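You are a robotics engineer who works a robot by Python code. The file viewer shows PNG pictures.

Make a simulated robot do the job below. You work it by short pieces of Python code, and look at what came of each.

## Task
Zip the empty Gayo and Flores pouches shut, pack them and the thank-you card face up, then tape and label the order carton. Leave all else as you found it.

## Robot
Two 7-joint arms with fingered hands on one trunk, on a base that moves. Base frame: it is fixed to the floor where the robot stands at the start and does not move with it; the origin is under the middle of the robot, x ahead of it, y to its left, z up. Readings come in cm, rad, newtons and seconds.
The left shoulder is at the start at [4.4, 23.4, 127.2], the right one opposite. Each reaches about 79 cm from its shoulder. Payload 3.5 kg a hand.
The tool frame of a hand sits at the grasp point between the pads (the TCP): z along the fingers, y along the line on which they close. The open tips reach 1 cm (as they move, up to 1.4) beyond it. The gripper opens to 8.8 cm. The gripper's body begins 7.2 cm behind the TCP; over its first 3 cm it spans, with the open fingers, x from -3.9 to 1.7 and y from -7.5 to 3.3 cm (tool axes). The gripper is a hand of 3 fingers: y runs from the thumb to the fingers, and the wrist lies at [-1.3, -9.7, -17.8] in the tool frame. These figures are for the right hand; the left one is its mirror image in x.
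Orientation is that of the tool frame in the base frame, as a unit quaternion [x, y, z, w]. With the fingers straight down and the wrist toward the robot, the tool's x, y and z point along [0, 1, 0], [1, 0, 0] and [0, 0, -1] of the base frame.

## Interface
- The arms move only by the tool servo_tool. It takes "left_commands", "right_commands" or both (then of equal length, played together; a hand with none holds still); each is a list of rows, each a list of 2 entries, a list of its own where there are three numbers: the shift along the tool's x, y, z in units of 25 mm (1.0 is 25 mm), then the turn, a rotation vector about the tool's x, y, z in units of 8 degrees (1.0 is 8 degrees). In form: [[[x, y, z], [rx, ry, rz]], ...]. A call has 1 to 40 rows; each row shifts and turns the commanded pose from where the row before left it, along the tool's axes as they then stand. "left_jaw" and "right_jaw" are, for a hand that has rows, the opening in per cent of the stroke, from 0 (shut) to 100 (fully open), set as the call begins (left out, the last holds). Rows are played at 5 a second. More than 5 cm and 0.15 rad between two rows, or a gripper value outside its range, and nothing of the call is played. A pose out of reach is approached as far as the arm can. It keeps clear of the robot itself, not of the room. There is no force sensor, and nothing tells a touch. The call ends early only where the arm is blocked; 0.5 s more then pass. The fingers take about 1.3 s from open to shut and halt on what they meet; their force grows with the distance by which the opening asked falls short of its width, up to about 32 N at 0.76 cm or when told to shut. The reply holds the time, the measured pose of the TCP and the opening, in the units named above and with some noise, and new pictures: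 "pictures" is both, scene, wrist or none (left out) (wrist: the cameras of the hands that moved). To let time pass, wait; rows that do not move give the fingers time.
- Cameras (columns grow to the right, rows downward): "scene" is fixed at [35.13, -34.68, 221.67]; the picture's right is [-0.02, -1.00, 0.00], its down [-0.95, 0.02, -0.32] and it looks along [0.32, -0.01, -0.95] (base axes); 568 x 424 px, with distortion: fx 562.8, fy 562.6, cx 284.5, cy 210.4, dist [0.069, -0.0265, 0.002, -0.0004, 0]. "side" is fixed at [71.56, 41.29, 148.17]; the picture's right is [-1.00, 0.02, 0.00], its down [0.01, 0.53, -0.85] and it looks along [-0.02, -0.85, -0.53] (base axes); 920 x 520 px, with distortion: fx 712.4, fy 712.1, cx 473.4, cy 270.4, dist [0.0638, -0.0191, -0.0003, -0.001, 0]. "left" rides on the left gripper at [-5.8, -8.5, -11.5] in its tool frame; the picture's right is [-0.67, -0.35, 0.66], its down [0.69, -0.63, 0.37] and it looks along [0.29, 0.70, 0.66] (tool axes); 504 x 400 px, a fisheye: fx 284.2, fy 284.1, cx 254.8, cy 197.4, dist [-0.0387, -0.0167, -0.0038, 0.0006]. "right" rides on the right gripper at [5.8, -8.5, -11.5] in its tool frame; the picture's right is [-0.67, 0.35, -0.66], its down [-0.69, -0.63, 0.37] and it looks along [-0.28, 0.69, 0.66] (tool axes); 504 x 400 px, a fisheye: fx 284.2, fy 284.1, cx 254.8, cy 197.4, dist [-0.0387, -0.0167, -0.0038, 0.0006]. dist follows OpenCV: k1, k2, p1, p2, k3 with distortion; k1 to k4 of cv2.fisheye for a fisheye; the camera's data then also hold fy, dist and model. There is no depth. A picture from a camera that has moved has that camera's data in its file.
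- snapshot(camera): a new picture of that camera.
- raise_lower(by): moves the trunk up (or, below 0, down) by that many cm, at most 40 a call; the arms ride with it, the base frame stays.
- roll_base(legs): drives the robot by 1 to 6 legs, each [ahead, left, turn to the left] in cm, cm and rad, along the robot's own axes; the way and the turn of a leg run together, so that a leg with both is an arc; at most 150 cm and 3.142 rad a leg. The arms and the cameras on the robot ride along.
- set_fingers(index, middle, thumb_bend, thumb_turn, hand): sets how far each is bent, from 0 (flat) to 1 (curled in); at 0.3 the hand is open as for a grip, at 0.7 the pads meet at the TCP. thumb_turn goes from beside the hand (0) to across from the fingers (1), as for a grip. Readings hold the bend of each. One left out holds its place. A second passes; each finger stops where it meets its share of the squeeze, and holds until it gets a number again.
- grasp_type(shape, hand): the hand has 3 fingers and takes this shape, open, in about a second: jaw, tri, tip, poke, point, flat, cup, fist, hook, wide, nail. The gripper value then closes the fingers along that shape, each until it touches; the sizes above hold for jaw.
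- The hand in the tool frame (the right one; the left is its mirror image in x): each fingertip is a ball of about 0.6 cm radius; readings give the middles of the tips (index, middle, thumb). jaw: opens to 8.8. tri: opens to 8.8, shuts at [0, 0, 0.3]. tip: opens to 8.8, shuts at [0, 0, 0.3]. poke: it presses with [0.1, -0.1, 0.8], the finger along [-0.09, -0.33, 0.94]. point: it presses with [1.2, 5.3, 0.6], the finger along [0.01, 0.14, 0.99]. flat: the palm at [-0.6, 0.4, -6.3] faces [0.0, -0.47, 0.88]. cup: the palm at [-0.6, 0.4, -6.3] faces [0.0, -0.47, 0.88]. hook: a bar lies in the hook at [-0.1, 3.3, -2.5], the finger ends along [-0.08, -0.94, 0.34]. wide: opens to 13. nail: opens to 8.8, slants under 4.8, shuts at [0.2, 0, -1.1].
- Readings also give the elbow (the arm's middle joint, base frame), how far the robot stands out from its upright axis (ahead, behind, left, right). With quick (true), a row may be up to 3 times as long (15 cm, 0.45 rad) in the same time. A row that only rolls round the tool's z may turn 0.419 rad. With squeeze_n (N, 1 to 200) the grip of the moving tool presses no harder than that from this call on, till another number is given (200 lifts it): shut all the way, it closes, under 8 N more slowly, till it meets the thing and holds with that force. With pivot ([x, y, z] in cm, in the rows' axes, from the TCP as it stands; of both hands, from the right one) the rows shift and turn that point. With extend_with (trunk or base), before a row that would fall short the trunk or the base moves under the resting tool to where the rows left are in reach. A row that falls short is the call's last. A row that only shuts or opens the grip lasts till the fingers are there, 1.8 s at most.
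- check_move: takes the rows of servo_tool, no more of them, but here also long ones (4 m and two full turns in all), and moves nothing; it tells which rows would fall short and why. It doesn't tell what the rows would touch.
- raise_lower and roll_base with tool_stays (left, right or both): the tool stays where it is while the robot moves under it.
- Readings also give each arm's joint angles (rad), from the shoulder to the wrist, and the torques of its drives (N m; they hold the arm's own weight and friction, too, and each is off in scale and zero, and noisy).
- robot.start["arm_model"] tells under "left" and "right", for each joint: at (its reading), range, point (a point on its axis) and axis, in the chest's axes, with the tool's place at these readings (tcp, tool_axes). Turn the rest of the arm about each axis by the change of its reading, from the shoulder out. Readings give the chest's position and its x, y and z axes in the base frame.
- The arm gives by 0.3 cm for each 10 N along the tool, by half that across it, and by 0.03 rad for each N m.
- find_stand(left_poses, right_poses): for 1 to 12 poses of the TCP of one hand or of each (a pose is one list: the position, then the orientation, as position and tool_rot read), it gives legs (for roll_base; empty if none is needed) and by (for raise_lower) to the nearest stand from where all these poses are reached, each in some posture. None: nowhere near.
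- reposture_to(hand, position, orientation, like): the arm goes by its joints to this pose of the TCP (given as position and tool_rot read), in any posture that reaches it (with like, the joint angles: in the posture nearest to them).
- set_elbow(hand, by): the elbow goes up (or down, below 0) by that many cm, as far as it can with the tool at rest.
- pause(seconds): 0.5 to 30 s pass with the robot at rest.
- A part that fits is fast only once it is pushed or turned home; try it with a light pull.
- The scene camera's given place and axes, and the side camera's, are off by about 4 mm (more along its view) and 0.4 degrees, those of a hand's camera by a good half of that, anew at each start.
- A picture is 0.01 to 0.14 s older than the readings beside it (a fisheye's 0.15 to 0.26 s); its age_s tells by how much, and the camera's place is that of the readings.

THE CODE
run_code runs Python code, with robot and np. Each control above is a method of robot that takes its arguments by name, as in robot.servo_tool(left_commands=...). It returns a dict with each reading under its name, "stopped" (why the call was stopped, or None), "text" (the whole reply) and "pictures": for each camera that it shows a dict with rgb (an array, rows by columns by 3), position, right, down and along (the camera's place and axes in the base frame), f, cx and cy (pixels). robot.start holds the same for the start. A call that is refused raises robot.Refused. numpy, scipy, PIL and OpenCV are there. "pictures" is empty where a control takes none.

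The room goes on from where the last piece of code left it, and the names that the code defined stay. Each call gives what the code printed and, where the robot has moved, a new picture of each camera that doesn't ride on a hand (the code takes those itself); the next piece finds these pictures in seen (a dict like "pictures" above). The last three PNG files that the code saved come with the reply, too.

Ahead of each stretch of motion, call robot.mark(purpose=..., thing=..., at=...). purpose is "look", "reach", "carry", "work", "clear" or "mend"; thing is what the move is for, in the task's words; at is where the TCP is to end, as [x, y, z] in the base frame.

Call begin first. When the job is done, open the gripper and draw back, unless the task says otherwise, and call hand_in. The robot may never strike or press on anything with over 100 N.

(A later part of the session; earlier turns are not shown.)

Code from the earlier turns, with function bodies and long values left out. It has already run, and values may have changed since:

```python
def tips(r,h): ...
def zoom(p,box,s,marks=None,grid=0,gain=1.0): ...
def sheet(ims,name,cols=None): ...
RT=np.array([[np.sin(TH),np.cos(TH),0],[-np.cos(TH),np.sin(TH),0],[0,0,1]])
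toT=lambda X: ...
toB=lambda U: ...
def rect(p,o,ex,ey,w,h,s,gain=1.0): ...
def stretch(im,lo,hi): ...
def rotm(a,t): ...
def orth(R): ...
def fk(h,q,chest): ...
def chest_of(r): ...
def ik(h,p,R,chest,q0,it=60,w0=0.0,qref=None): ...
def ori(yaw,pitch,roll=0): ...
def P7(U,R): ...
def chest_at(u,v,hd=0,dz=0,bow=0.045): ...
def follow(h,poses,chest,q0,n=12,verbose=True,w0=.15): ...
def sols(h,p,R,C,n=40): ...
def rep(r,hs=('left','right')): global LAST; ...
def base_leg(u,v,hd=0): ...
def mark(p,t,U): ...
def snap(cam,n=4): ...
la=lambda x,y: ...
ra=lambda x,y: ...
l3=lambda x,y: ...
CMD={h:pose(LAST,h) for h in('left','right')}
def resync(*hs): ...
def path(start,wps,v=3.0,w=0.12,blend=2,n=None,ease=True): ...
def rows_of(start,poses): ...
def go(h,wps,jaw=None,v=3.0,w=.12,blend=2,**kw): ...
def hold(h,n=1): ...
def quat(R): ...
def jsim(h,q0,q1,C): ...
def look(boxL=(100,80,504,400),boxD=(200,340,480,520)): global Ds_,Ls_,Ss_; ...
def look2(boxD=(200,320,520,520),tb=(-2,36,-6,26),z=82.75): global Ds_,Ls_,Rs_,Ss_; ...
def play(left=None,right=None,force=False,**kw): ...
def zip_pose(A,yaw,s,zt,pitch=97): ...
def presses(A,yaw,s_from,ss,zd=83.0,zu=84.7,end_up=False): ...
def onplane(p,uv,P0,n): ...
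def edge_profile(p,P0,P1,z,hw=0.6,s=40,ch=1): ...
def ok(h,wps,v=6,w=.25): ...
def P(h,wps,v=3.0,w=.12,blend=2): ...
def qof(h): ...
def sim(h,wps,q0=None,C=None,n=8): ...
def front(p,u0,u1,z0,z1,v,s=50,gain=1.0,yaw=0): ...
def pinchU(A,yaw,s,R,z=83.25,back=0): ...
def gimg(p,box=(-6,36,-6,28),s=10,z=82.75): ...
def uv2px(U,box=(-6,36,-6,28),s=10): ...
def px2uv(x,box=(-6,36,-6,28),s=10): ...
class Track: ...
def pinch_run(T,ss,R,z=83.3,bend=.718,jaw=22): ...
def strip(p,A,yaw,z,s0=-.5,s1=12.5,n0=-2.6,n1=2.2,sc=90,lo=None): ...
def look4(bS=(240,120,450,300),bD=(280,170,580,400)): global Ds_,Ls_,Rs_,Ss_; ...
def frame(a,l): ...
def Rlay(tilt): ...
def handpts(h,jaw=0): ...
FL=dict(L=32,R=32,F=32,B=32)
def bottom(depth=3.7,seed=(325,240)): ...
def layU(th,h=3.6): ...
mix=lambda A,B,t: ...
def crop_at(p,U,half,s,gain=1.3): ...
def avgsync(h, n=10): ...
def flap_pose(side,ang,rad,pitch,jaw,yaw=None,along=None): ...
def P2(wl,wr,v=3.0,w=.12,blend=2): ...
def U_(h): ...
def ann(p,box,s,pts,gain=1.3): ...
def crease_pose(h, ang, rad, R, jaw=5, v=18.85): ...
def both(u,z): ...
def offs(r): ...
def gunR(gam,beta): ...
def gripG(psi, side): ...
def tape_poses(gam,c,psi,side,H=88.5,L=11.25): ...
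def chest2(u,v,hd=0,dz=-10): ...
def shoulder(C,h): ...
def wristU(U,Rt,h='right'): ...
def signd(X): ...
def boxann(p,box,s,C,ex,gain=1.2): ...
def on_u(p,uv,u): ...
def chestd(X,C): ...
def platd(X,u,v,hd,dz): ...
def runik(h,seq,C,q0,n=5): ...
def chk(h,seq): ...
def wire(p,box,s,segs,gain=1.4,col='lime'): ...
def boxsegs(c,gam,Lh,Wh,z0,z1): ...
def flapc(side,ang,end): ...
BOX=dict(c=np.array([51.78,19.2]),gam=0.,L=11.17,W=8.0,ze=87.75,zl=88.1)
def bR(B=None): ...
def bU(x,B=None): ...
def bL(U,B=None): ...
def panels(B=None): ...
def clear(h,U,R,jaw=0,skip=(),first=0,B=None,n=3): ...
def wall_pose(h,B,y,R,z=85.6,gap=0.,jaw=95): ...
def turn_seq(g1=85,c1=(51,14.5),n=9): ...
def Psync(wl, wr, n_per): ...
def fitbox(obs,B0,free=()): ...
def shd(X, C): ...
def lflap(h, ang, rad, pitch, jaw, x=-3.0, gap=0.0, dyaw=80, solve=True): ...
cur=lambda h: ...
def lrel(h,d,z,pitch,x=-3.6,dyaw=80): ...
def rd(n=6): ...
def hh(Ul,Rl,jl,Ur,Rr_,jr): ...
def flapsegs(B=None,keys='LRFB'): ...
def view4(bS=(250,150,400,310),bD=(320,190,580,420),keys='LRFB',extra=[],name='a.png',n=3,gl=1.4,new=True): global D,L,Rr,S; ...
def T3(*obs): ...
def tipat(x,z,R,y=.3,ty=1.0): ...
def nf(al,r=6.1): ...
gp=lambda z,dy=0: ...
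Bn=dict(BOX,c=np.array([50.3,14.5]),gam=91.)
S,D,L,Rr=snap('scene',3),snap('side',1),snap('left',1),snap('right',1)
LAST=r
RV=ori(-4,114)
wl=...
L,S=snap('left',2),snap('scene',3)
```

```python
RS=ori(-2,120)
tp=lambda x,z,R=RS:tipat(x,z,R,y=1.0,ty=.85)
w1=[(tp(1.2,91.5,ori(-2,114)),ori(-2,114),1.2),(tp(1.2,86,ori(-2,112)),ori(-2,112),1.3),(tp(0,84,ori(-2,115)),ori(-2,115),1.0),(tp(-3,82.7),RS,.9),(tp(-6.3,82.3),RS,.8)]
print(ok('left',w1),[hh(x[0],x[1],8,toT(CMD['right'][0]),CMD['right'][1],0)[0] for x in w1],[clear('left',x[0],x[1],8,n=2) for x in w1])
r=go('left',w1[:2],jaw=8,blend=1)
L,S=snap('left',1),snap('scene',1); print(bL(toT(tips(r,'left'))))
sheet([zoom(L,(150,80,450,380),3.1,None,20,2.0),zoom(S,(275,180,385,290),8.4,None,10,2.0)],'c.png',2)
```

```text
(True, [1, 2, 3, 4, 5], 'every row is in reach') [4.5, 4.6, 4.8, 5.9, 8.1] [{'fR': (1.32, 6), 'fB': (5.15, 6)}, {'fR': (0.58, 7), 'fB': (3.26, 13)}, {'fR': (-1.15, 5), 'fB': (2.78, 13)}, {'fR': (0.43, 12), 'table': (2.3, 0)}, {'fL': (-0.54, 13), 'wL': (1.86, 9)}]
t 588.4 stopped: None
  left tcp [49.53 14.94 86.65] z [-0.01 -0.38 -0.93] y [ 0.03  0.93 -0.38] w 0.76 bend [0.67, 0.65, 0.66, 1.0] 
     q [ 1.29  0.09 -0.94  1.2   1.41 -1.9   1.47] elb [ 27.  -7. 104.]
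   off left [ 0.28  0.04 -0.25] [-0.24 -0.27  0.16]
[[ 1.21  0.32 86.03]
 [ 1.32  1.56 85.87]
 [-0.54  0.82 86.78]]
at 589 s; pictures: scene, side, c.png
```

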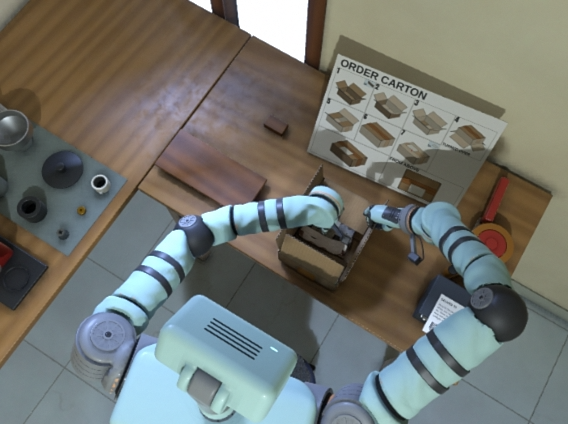

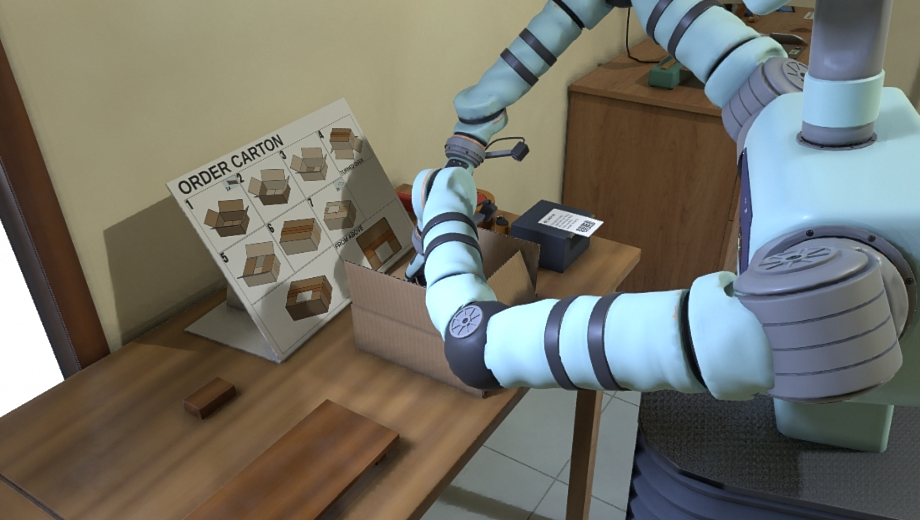

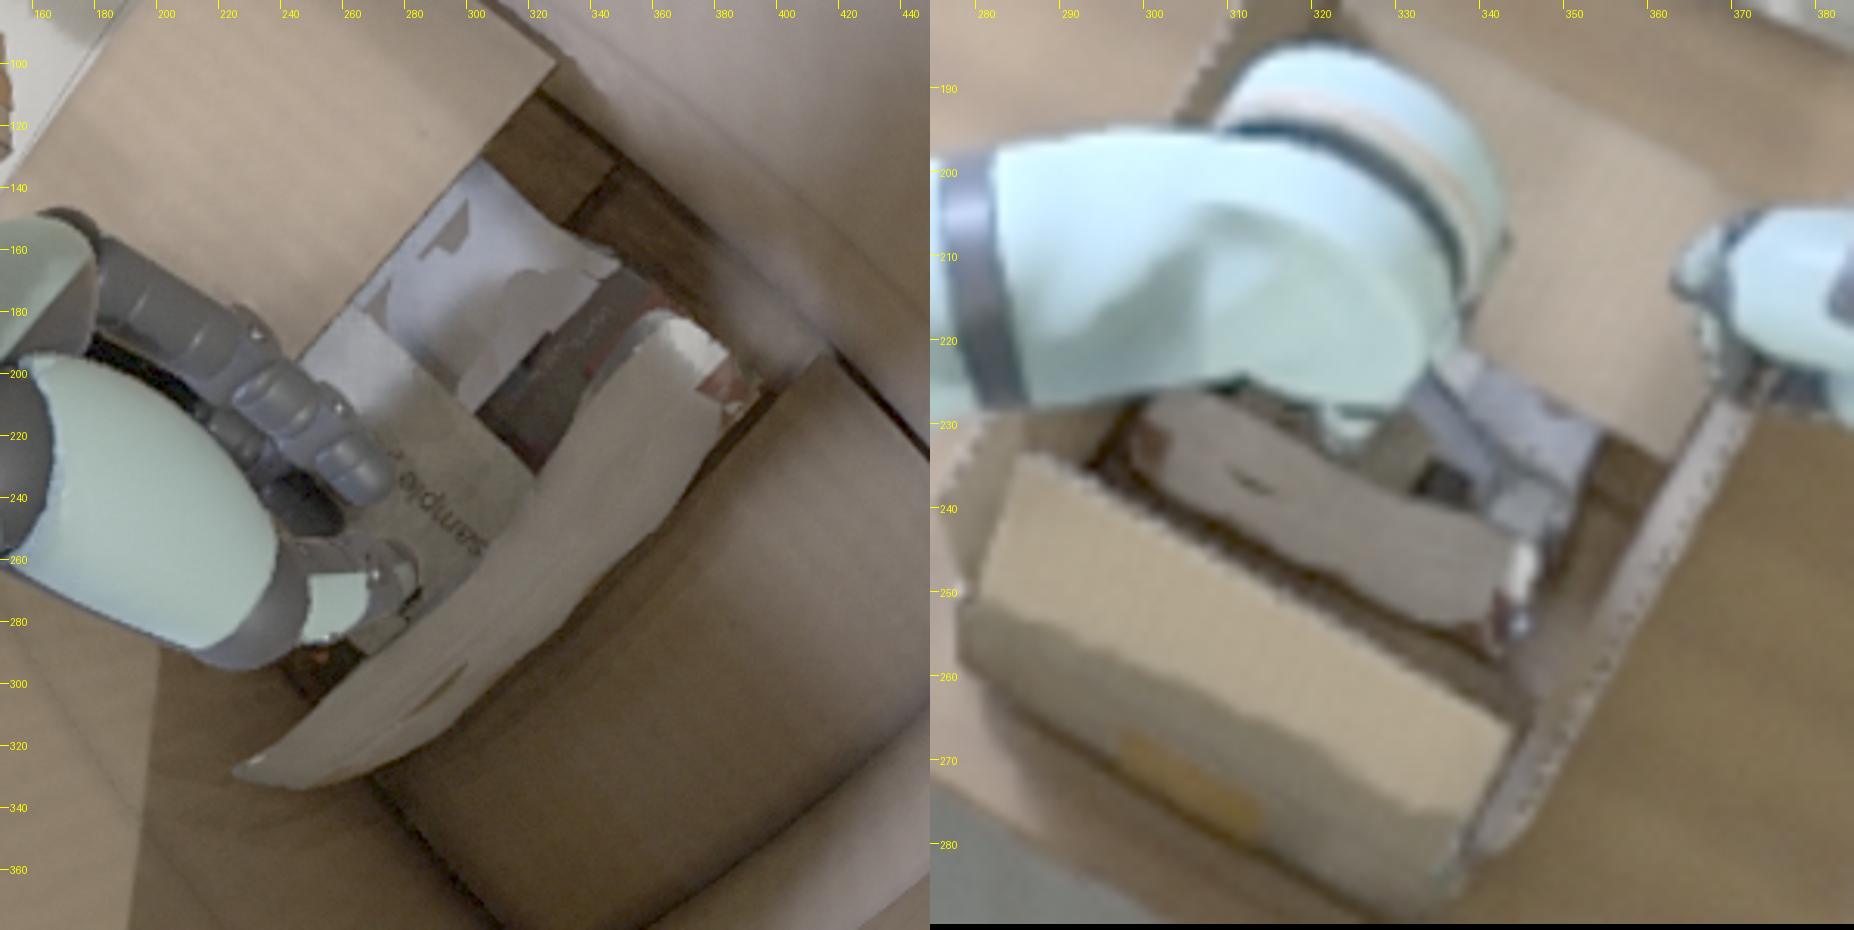

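```python
r=go('left',w1[2:],blend=1)
L,S=snap('left',1),snap('scene',1); print(bL(toT(tips(r,'left'))))
sheet([zoom(L,(150,60,470,400),2.8,None,20,2.0),zoom(S,(265,180,385,300),7.9,None,10,2.0)],'b.png',2)
```

```text
t 593.5 stopped: None
  left tcp [49.66  7.44 83.37] z [-0.02 -0.5  -0.87] y [ 0.03  0.86 -0.5 ] w 0.51 bend [0.67, 0.67, 0.68, 1.0] 
     q [ 1.16  0.13 -0.99  1.41  1.54 -2.08  1.68] elb [ 25.  -9. 100.]
   off left [ 0.27 -0.05  0.09] [-0.08 -0.05  0.15]
[[-6.37  0.31 82.66]
 [-6.25  1.54 82.61]
 [-8.07  0.7  83.6 ]]
at 594 s; pictures: scene, side, b.png
```

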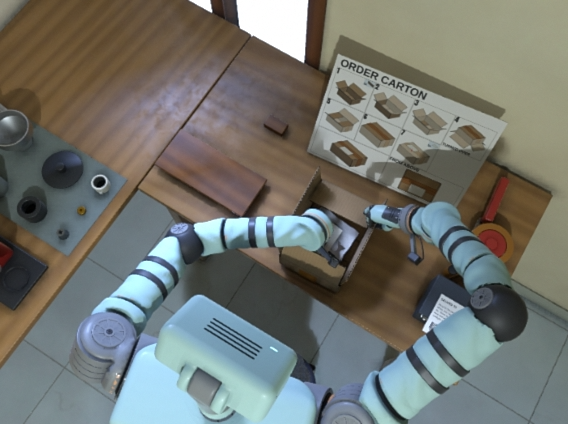

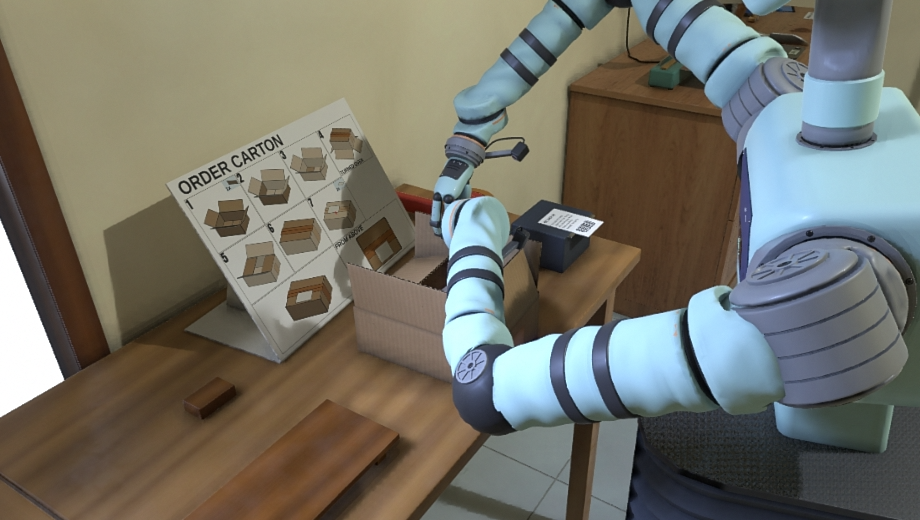

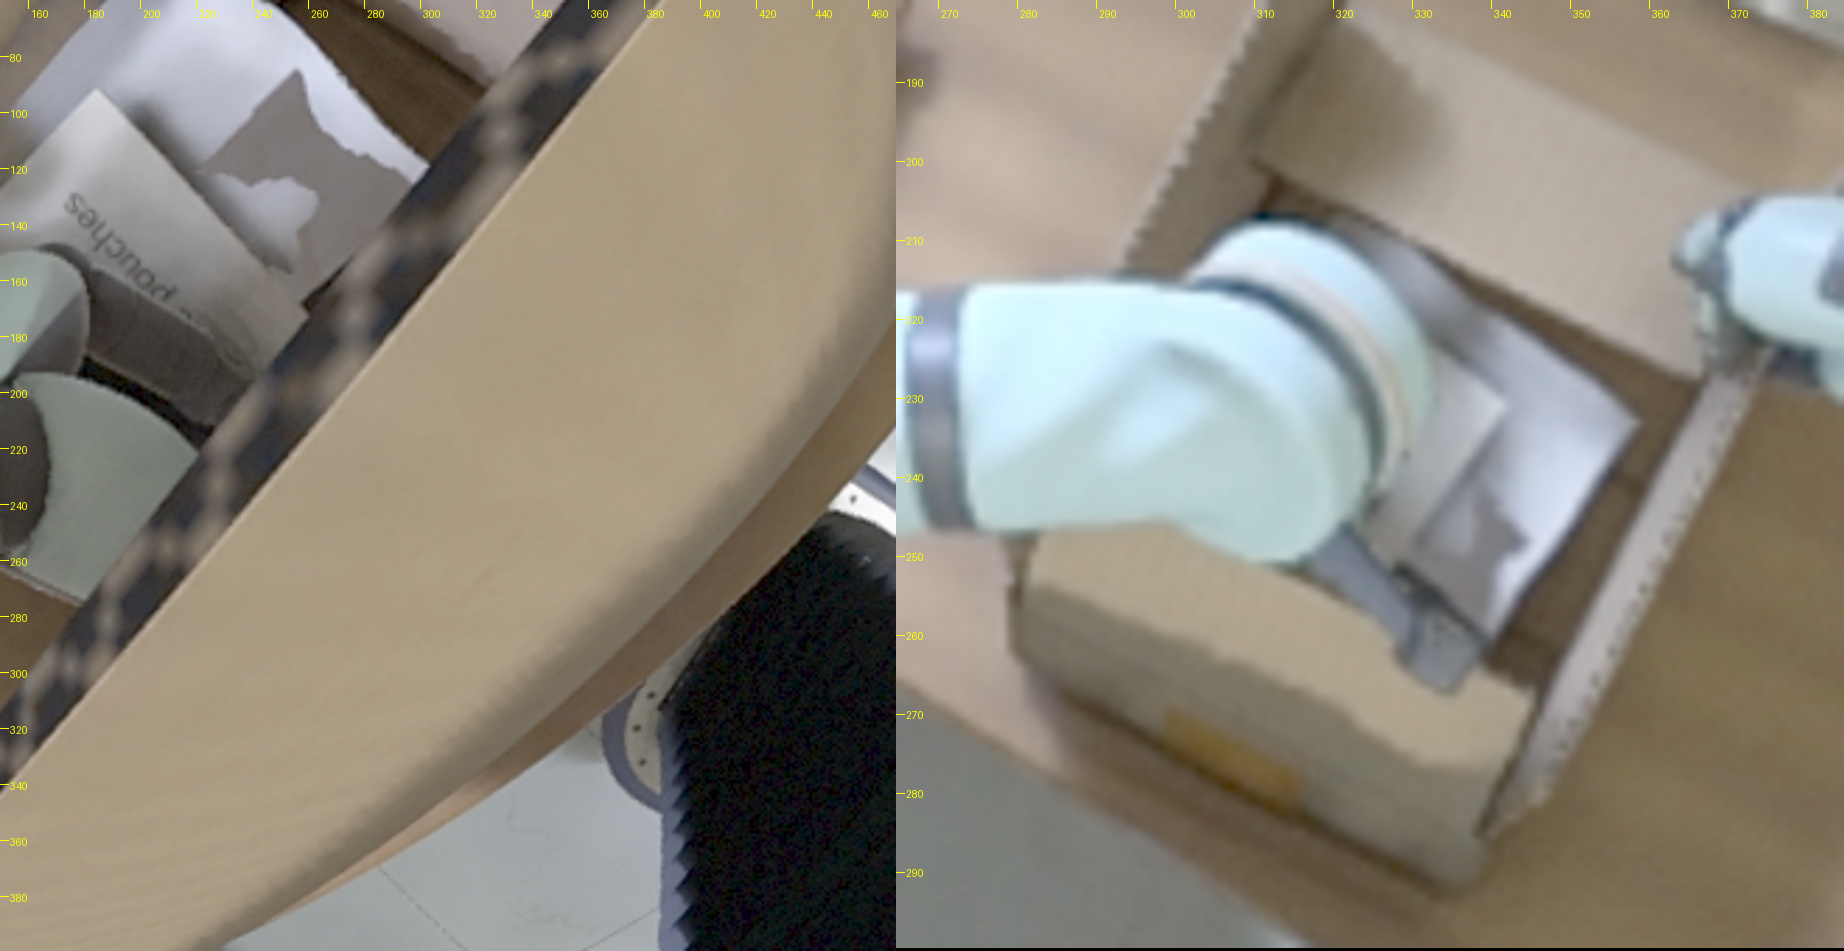

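```python
w2=[(tp(-3.8,84.6),RS,1.0),(tp(-2.0,90.5,ori(-2,116)),ori(-2,116),1.4)]
r=go('left',w2,blend=1)
L,S=snap('left',1),snap('scene',1); print(bL(toT(tips(r,'left'))))
sheet([zoom(L,(150,60,490,400),2.8,None,20,2.0),zoom(S,(265,180,385,300),7.9,None,10,2.0)],'c.png',2)
```

```text
t 598.4 stopped: None
  left tcp [49.6  11.91 91.28] z [-0.01 -0.44 -0.9 ] y [ 0.03  0.9  -0.44] w 0.8 bend [0.67, 0.67, 0.66, 1.0] 
     q [ 1.34  0.14 -0.91  1.35  1.66 -2.14  1.68] elb [ 26.  -7. 106.]
   off left [ 0.29  0.17 -0.16] [-0.28 -0.14  0.21]
[[-1.86  0.29 90.61]
 [-1.73  1.52 90.57]
 [-3.59  0.74 91.53]]
at 599 s; pictures: scene, side, c.png
```

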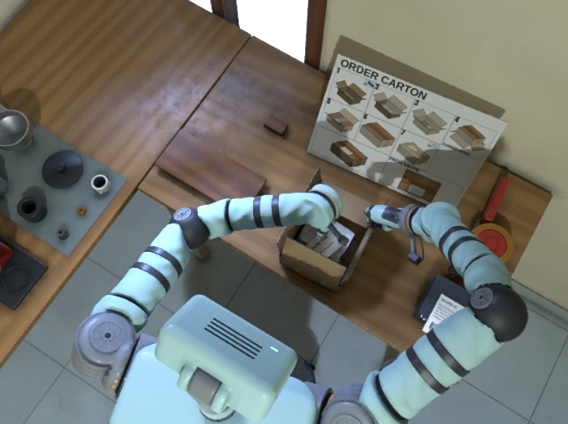

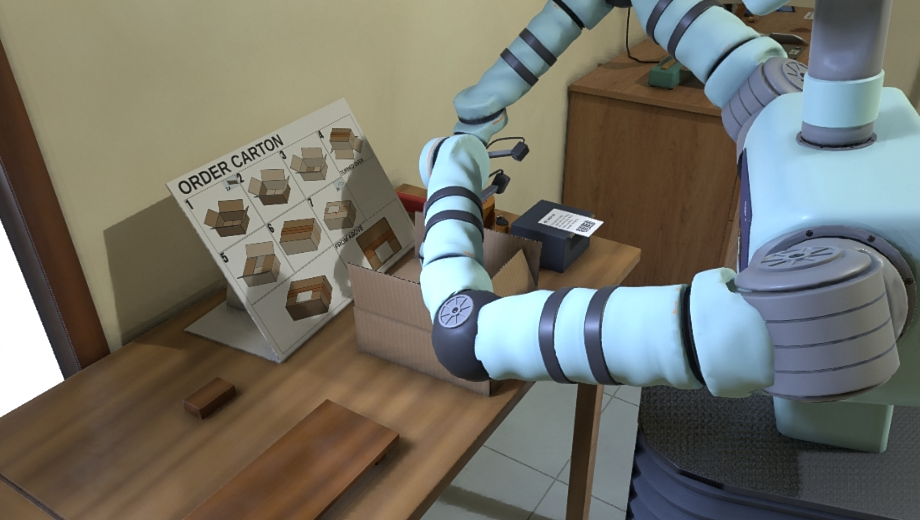

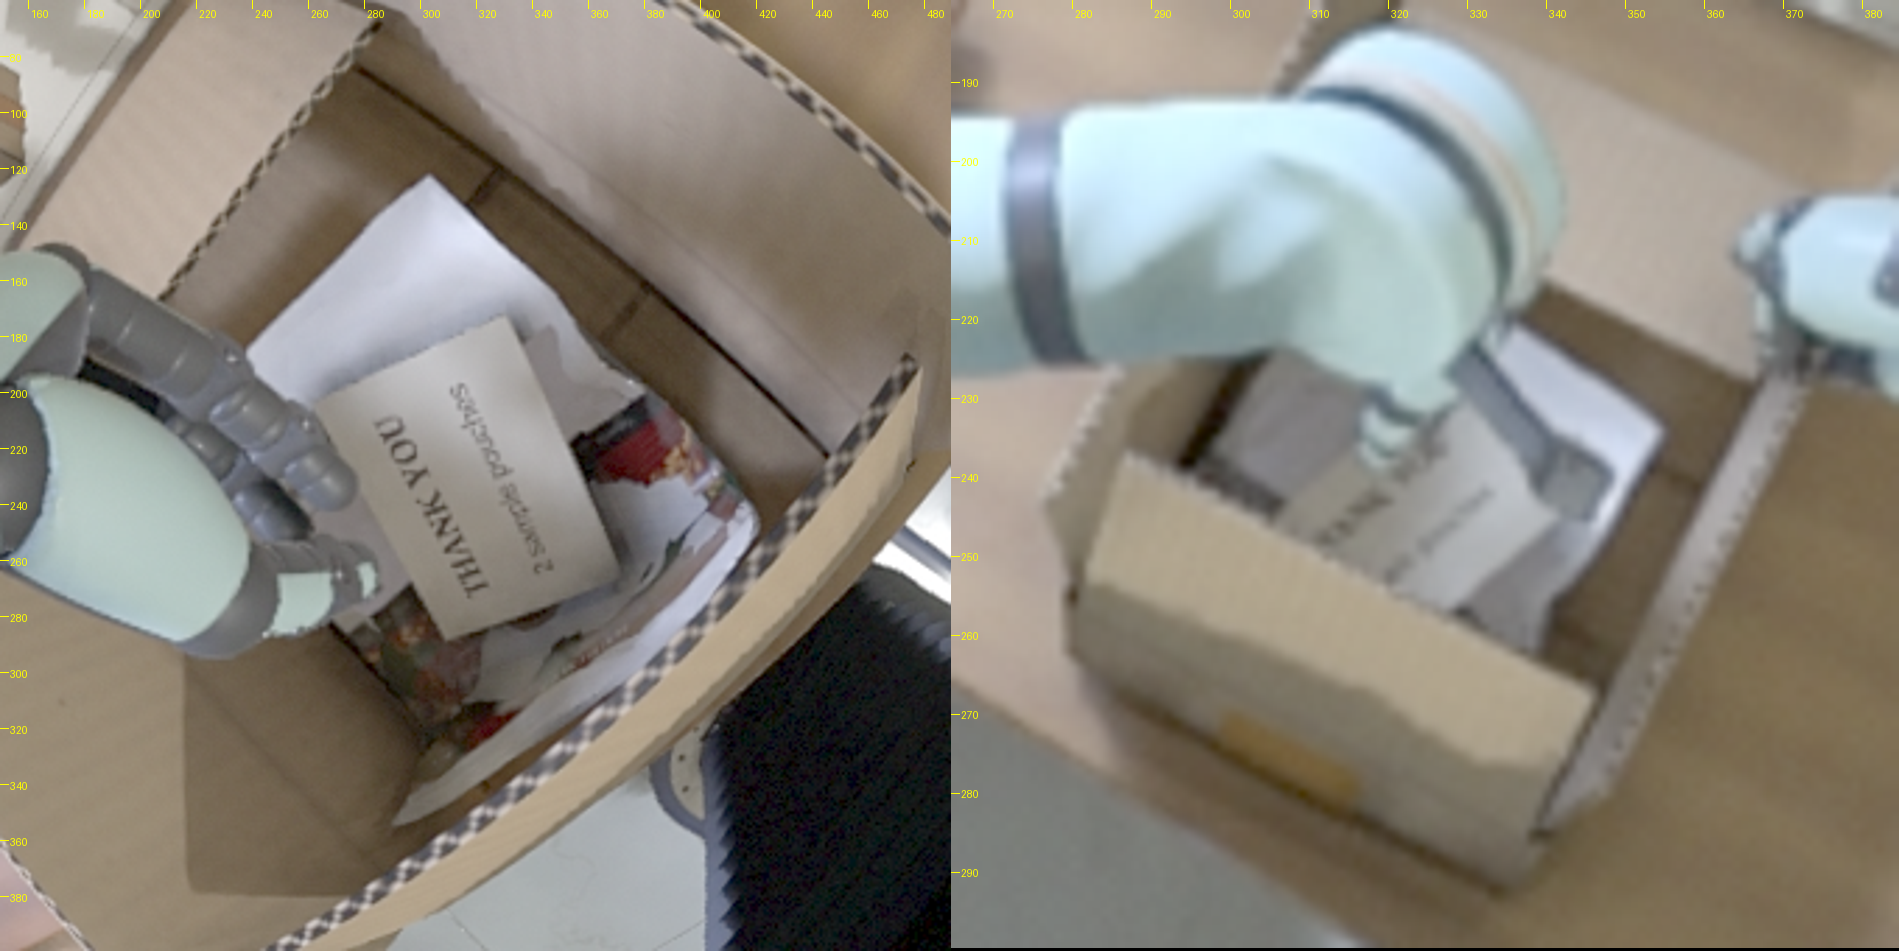

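```python
Lpk=L
obs=[(S,(337.5,285),(-1,-1,'zl')),(S,(334.5,292),(-1,-1,79.85)),(S,(279.5,255),(-1,1,'zl')),(S,(279.5,262),(-1,1,79.85)),(seen['side']|{'cam':'side'},(490,396),(-1,1,79.85)),(seen['side']|{'cam':'side'},(358,349),(1,1,79.85))]
B,e=fitbox(obs,BOX); print(B,e)
BOX.update(c=(BOX['c']+B['c'])/2,gam=(BOX['gam']+B['gam'])/2); g0=BOX['gam']-90
OLc=np.array([.32,.1,-.2])
def thumbat(x,y,z,R,ty=-4.95): return bU([x,y,z])-RT.T@R@np.array([0,ty,.1])-OLc
Ra,Rb,Rc_=ori(g0-5,110),ori(g0-8,100),ori(g0-14,92); RP=ori(g0-16,89)
wl=[(thumbat(-7.5,1.5,97.3,Ra),Ra,1.6),(thumbat(-11,1.5,97,Ra),Ra,1.4),(thumbat(-10.6,1.5,94,Rb),Rb,1.3),(thumbat(-7.9,2.8,93.1,Rb),Rb,1.0),(thumbat(-5.7,4.2,91.7,Rc_),Rc_,1.0),(thumbat(-4.8,4.8,88.4,RP),RP,1.0)]
print(ok('left',wl),[hh(x[0],x[1],100,toT(CMD['right'][0]),CMD['right'][1],0)[0] for x in wl],[clear('left',x[0],x[1],100,n=2) for x in wl])
```

```text
{'c': array([50.54, 14.32]), 'gam': np.float64(93.59843136945531), 'L': 11.17, 'W': 8.0, 'ze': 87.75, 'zl': 88.1} [ 0.9  0.2  0.9 -0.6 -0.  -0.5  0.2  0.3 -1.6  0.9  2.   1.3]
(True, [1, 2, 3, 4, 5, 6], 'every row is in reach') [4.9, 6.3, 6.0, 6.3, 6.5, 6.9] [{'fL': (1.57, 2), 'fR': (3.15, 1)}, {'fL': (2.87, 2), 'fB': (5.35, 6)}, {'fL': (1.27, 2), 'fR': (4.19, 1)}, {'fL': (-0.42, 9), 'fR': (1.35, 1)}, {'fR': (0.01, 0), 'fL': (0.76, 9)}, {'fR': (-0.93, 3), 'fB': (0.9, 13)}]
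at 601 s; pictures: scene, side
```

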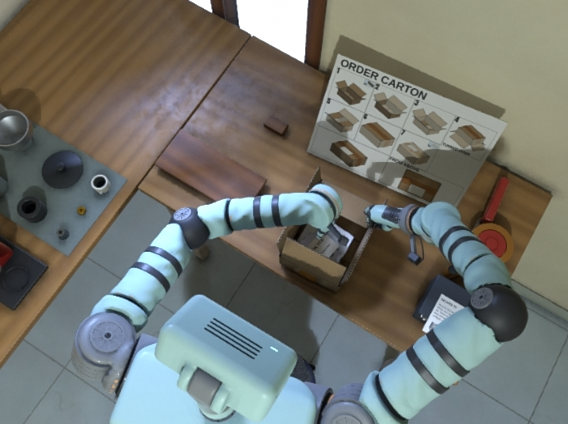

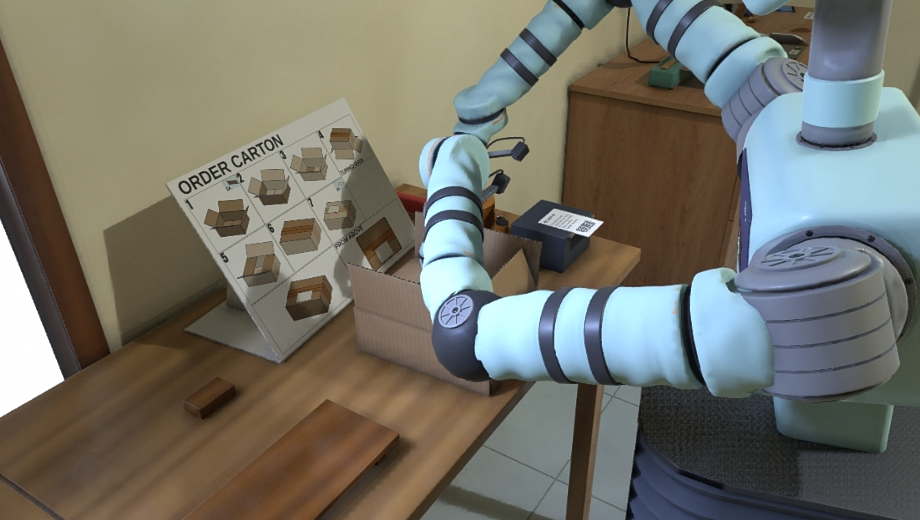

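```python
mark('work','short flaps of the carton',wl[-1][0])
r=go('left',wl[:3],jaw=100,blend=1.5,quiet=True)
Lpk2=snap('left',1)
r=go('left',wl[3:],blend=1.2)
print(bL(toT(tips(r,'left'))))
FL.update(L=180,R=180); view4((255,155,405,315),(330,180,620,440),n=1)
```

```text
t 606.2 stopped: None
  left tcp [47.17 13.96 88.7 ] z [ 0.01  0.01 -1.  ] y [0.23 0.97 0.01] w 8.53 bend [0.32, 0.27, 0.3, 0.97] 
     q [ 1.12  0.33 -0.97  1.71  1.04 -1.67  1.36] elb [ 20. -11. 100.]
   off left [ 0.5  -0.17 -0.09] [-0.25 -0.14  0.38]
[[ 4.28  1.5  88.55]
 [ 5.15  2.72 88.53]
 [-5.17  4.54 88.59]]
at 607 s; pictures: scene, side, a.png
```

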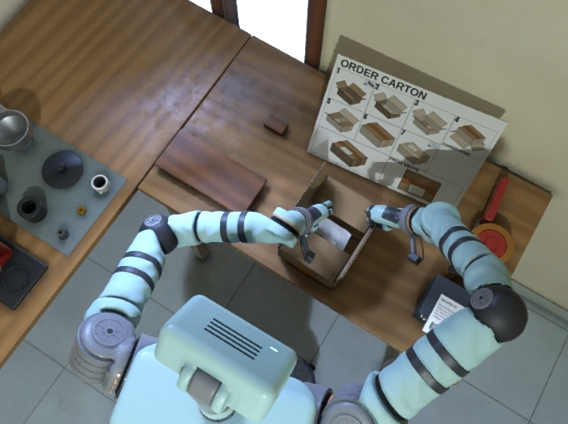

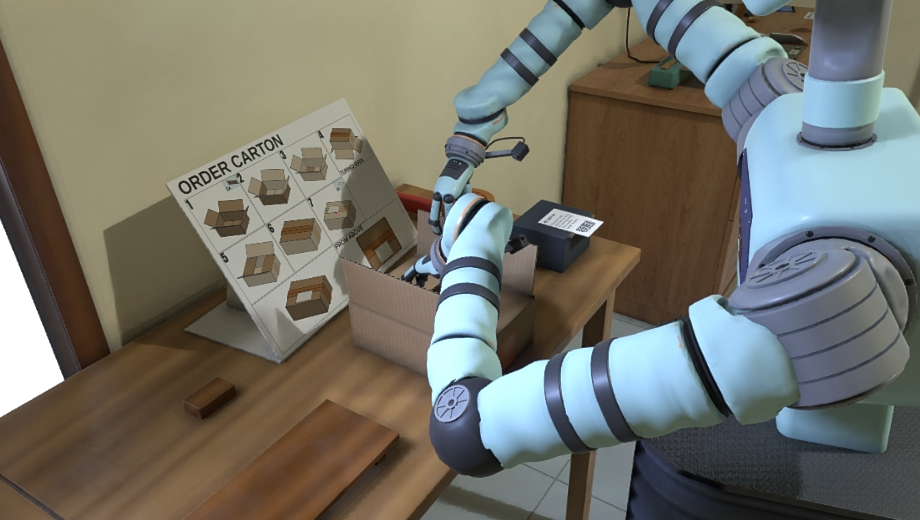

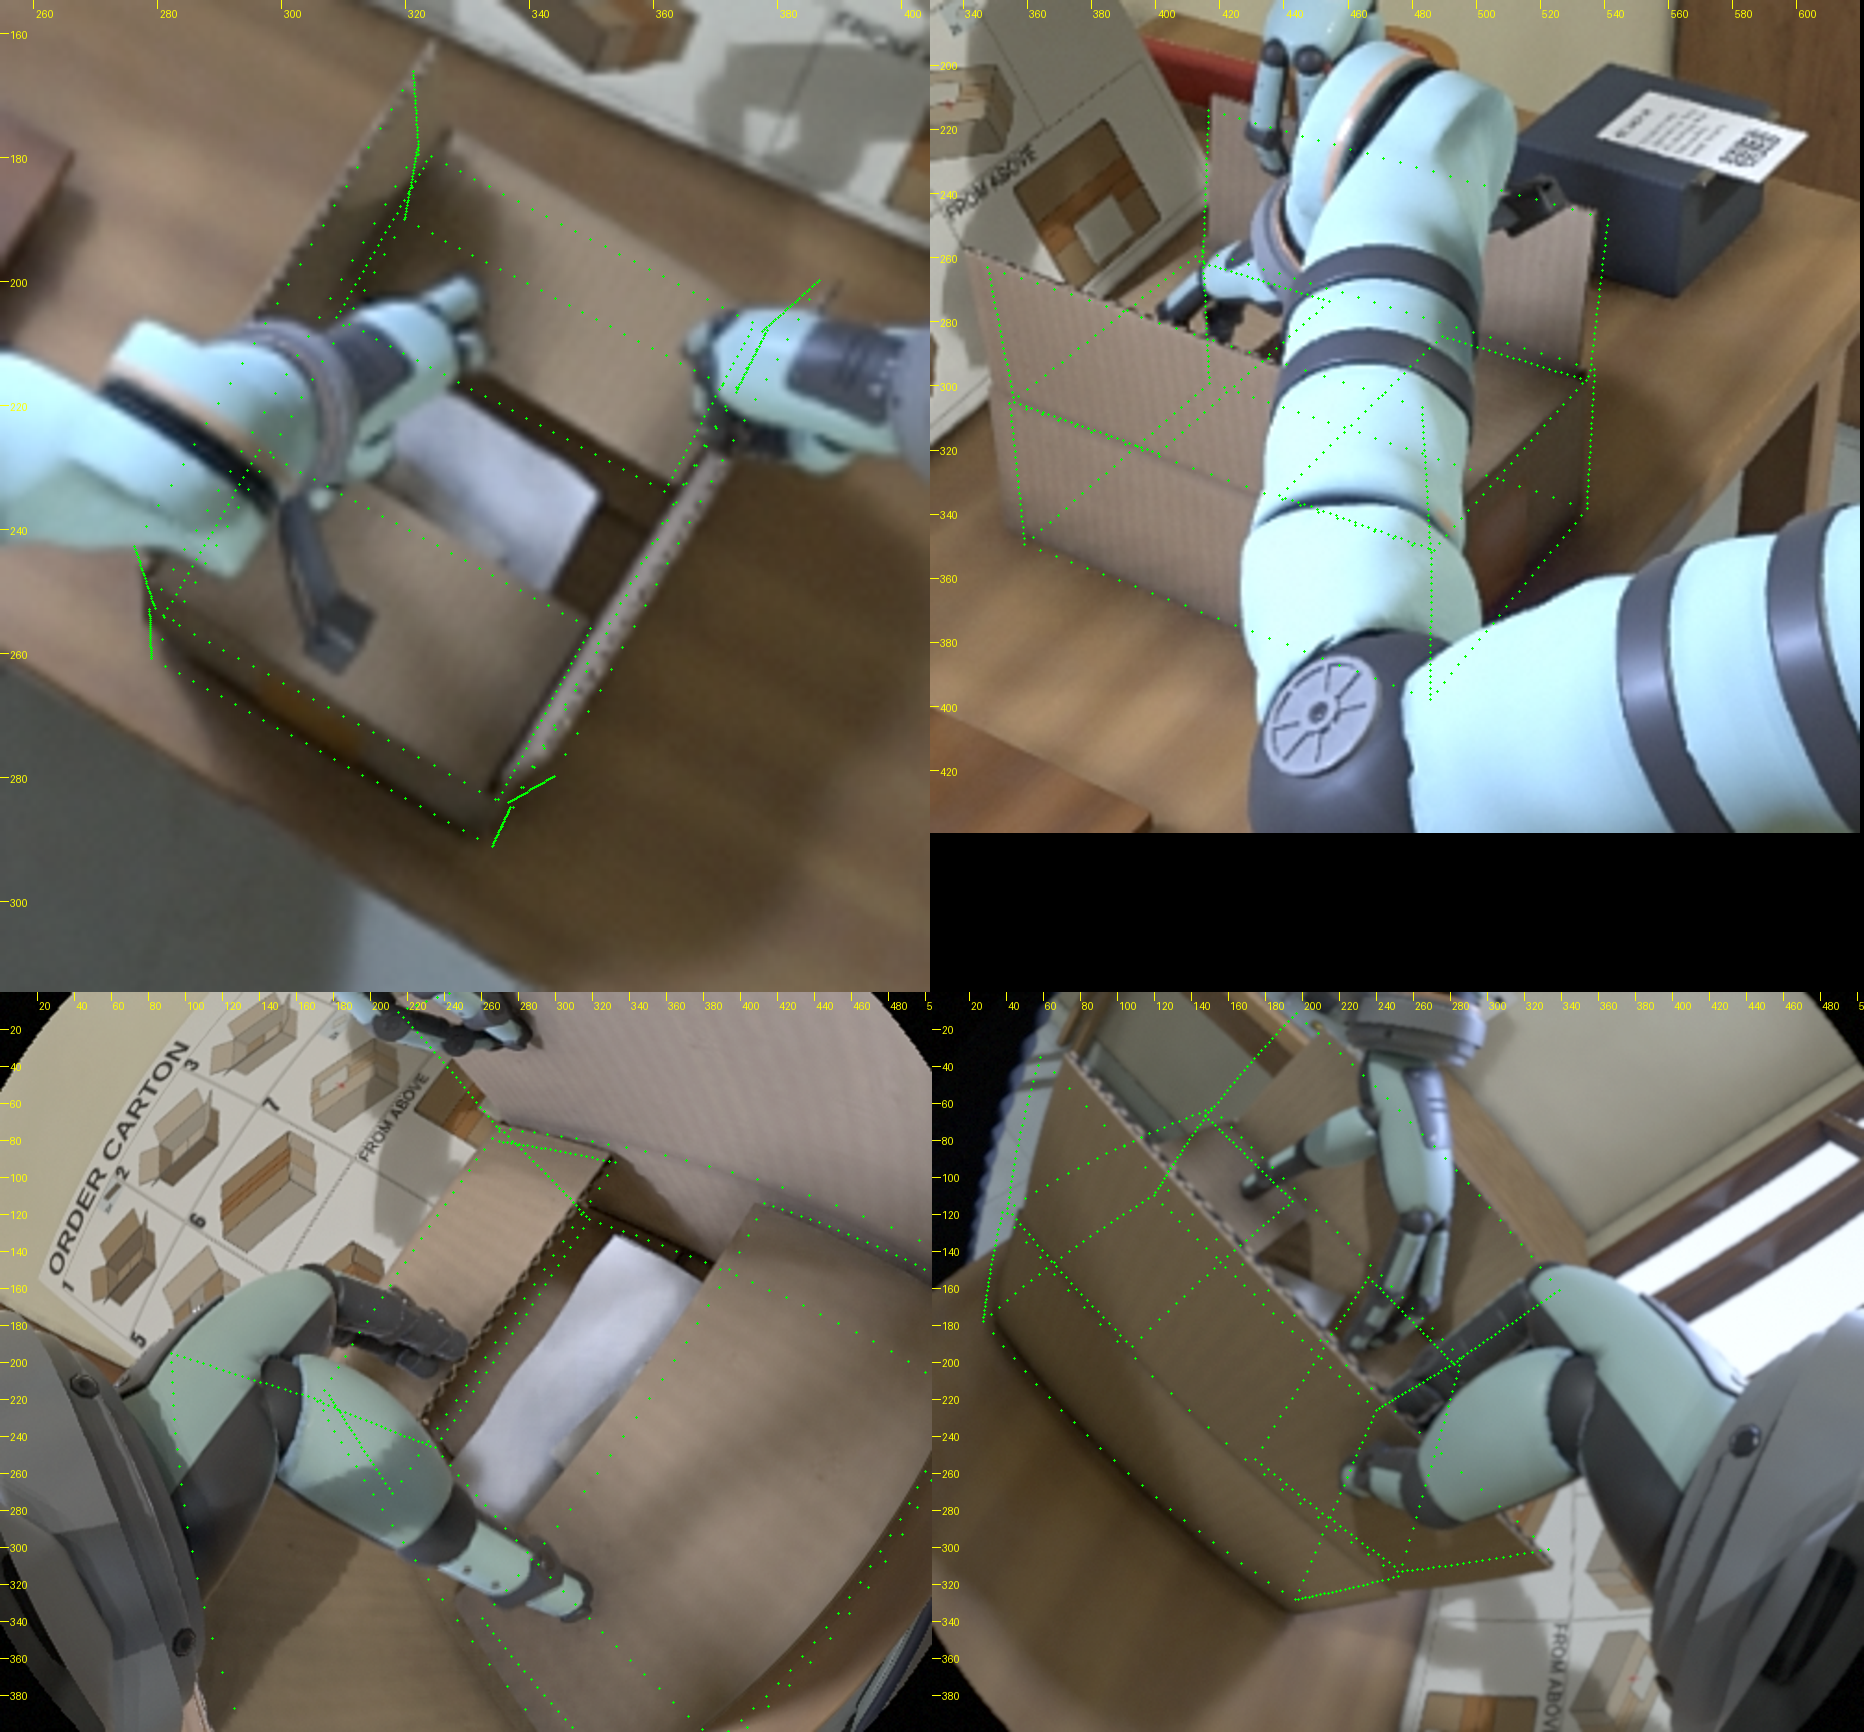

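```python
L2_=snap('left',1); S2_=snap('scene',1)
sheet([zoom(Lpk2,(150,60,490,400),2.7,None,20,2.0),zoom(L2_,(200,60,460,340),3.3,None,20,1.8),zoom(S2_,(290,195,380,275),9,None,10,2)],'b.png',2)
```

```text
at 609 s; pictures: b.png
```

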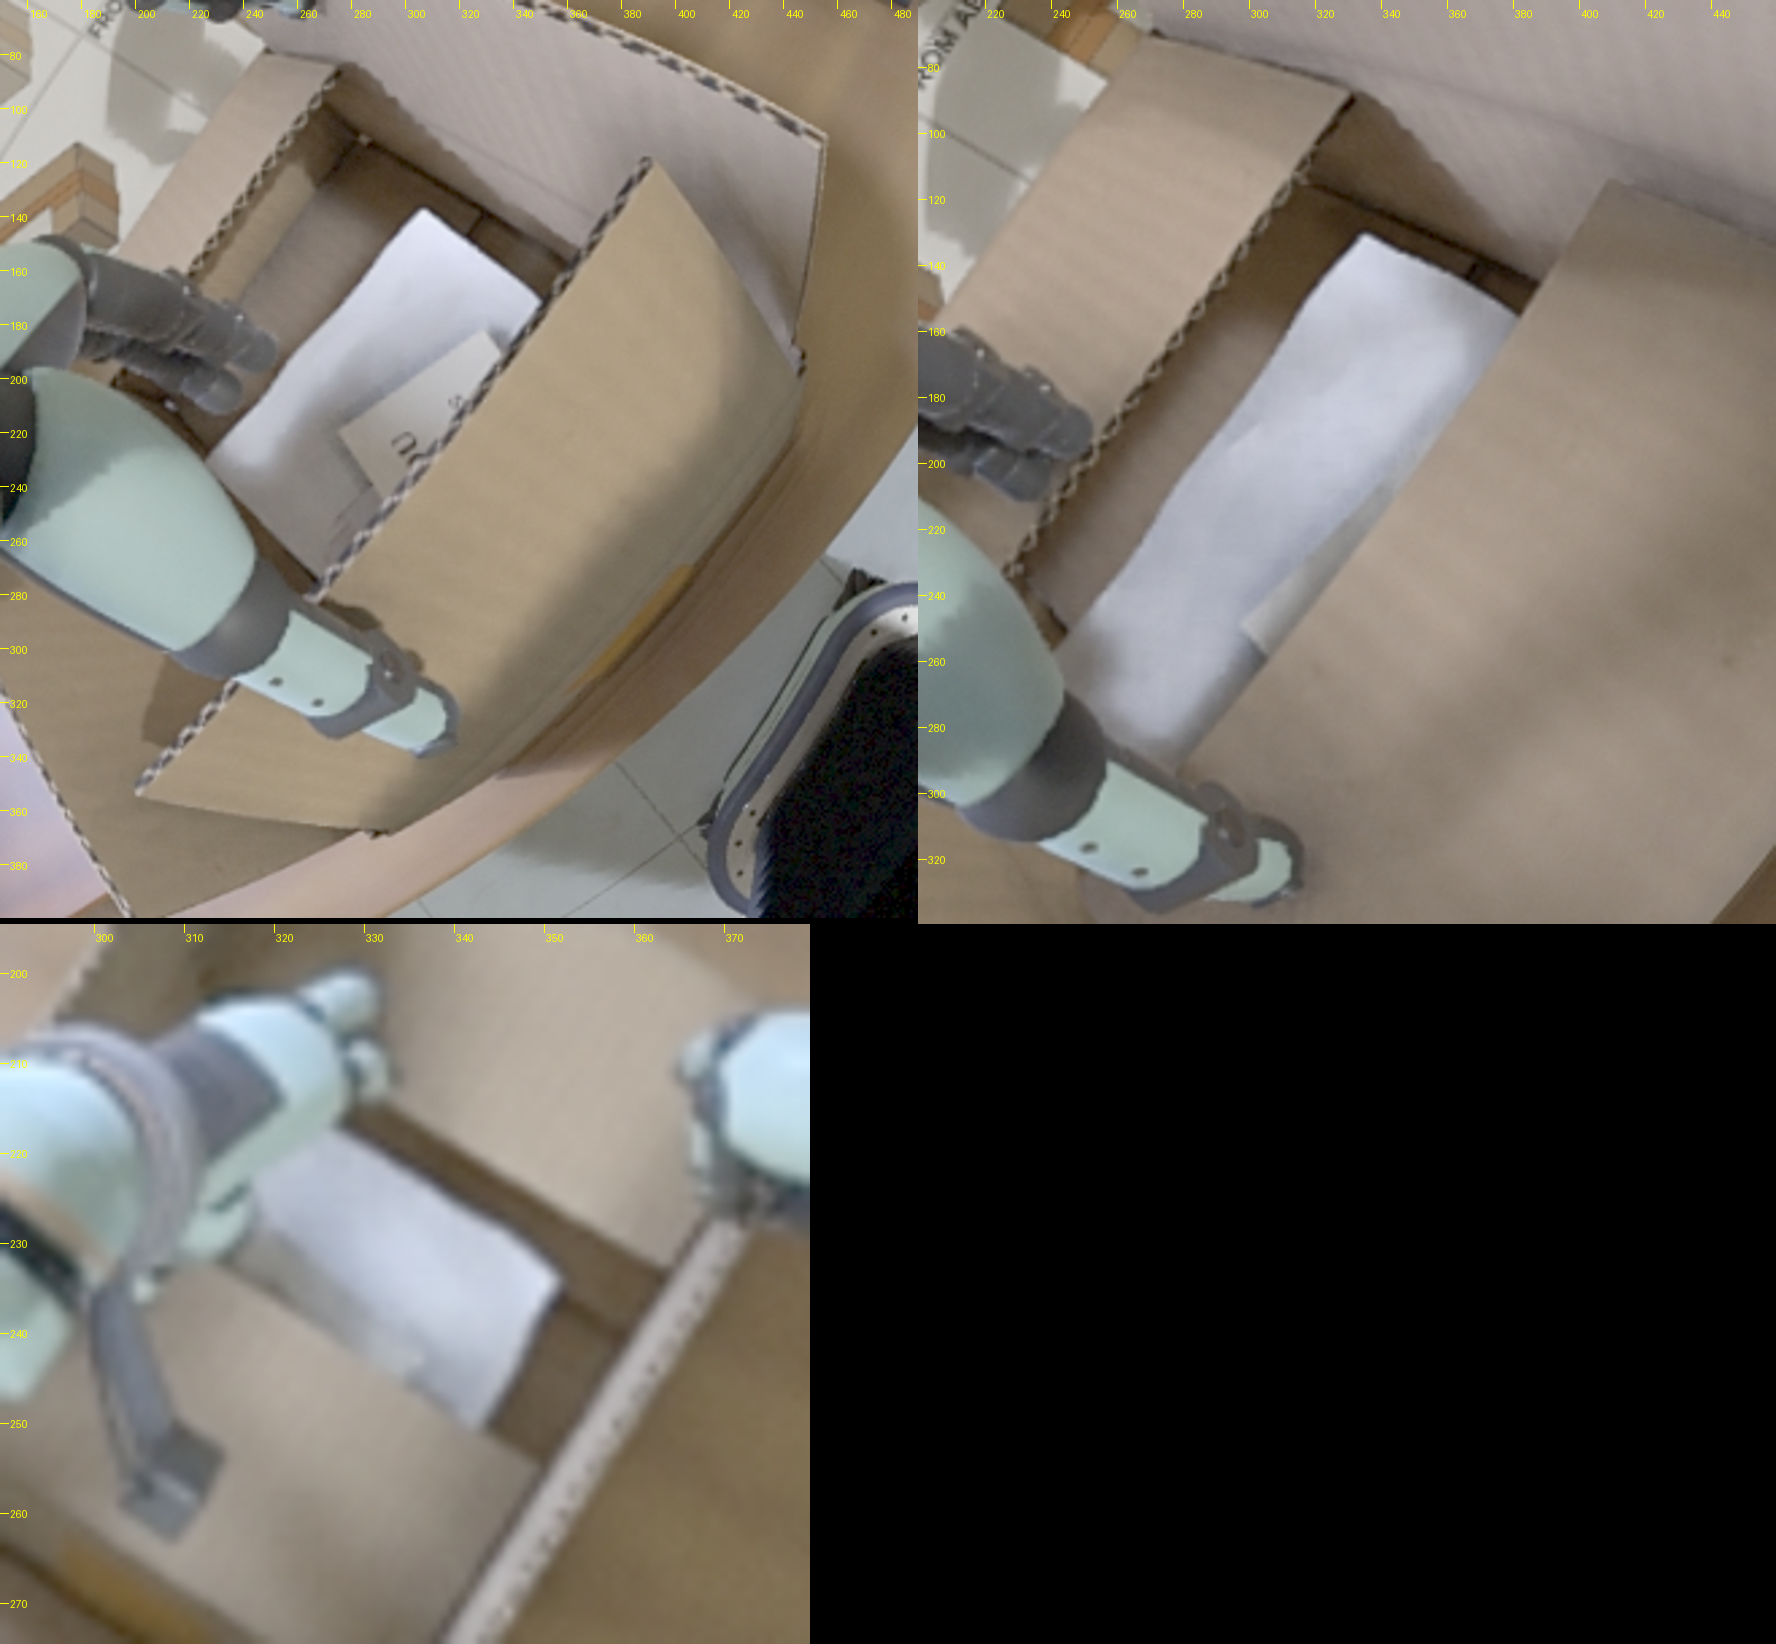

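```python
obs=[(S,(326,175.5),(1,1,'zl')),(S,(334.5,283),(-1,-1,'zl')),(S,(333,289),(-1,-1,79.85)),(D,(352,346),(1,1,79.85)),(D,(348,302),(1,1,'zl')),(L,(270,72),(1,-1,'zl')),(D,(533,297),(-1,-1,'zl'))]
B,e=fitbox(obs,BOX); print(B,e); BOX.update(B); g0=BOX['gam']-90
print(bL(toT(tips(LAST,'left'))),bL(toT(tips(LAST,'right'))))
OR=np.array([-.3,-.05,-.05]); XR=1.5
cur_r=toT(CMD['right'][0]); Rg=CMD['right'][1]
FL.update(F=82)
arc=[lflap('right',ang,rad,p,45,x=XR,dyaw=82) for ang,rad,p in((82,6.3,64),(100,6.1,66),(120,5.9,68),(140,5.7,70),(160,5.5,72))]
arc=[(U-OR,R) for U,R in arc]
w0=[(cur_r+[.5,0,3.6],Rg,1.4),(cur_r+[4.2,-1.5,3.6],ori(g0+85,72),1.6),(arc[0][0]+[.9,0,.3],arc[0][1],1.4)]
print(ok('right',w0+arc),[hh(toT(CMD['left'][0]),CMD['left'][1],100,x[0],x[1],45)[0] for x in w0+arc],[clear('right',x[0],x[1],45,n=1) for x in w0])
```

```text
{'c': array([50.1 , 15.19]), 'gam': np.float64(89.37684688175354), 'L': 11.17, 'W': 8.0, 'ze': 87.75, 'zl': 88.1} [-1.  -0.1 -0.1 -1.4 -1.4 -1.   2.1 -0.   1.3  0.2 -1.  -1.1 -1.1 -0.2]
[[ 3.41  1.38 88.55]
 [ 4.22  2.64 88.53]
 [-6.18  3.94 88.59]] [[ 3.74 -8.65 93.89]
 [ 5.38 -8.62 93.99]
 [ 4.44 -9.46 93.84]]
(True, [1, 2, 3, 4, 5, 6, 7, 8], 'every row is in reach') [7.8, 11.5, 11.5, 10.6, 8.2, 6.0, 4.1, 3.2] [{'fF': (1.99, 0)}, {'fF': (2.34, 0)}, {'fF': (1.24, 3)}]
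at 612 s; pictures: scene, side
```

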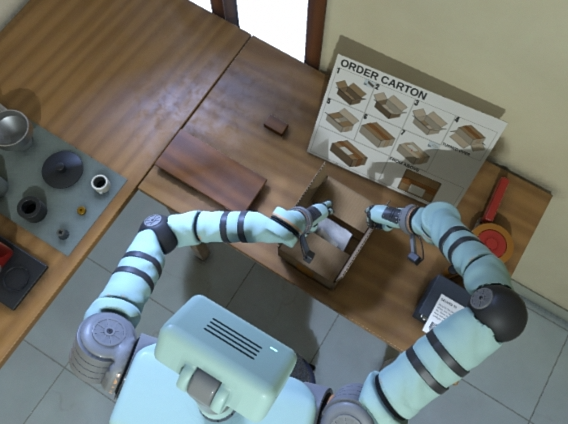

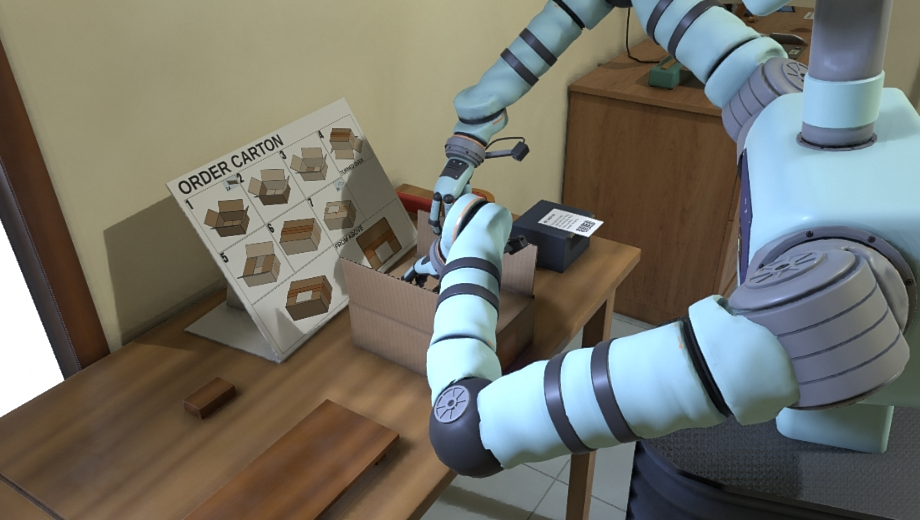

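```python
mark('work','long flaps of the carton',arc[-1][0])
r=go('left',[(toT(CMD['left'][0])+bR()@[.9,.3,-.15],CMD['left'][1])],v=.6,blend=0,quiet=True)
r=play(right=hold('right',1),rj=45,squeeze_n=200,quiet=True)
r=go('right',w0+[(U,R,.8) for U,R in arc[:3]],blend=1.2)
FL.update(F=120); view4((255,155,405,315),(330,180,620,440),n=1)
```

```text
t 618.3 stopped: None
  right tcp [58.34 16.12 92.86] z [-0.37  0.05 -0.93] y [-0.92  0.14  0.37] w 3.92 bend [0.54, 0.52, 0.53, 1.0] 
     q [ 1.86  1.36 -2.24  1.95 -2.43 -0.4  -2.18] elb [ 91.   2. 125.]
   off right [-0.17  0.   -0.16] [-0.08 -0.07  0.26]
at 619 s; pictures: scene, side, a.png
```

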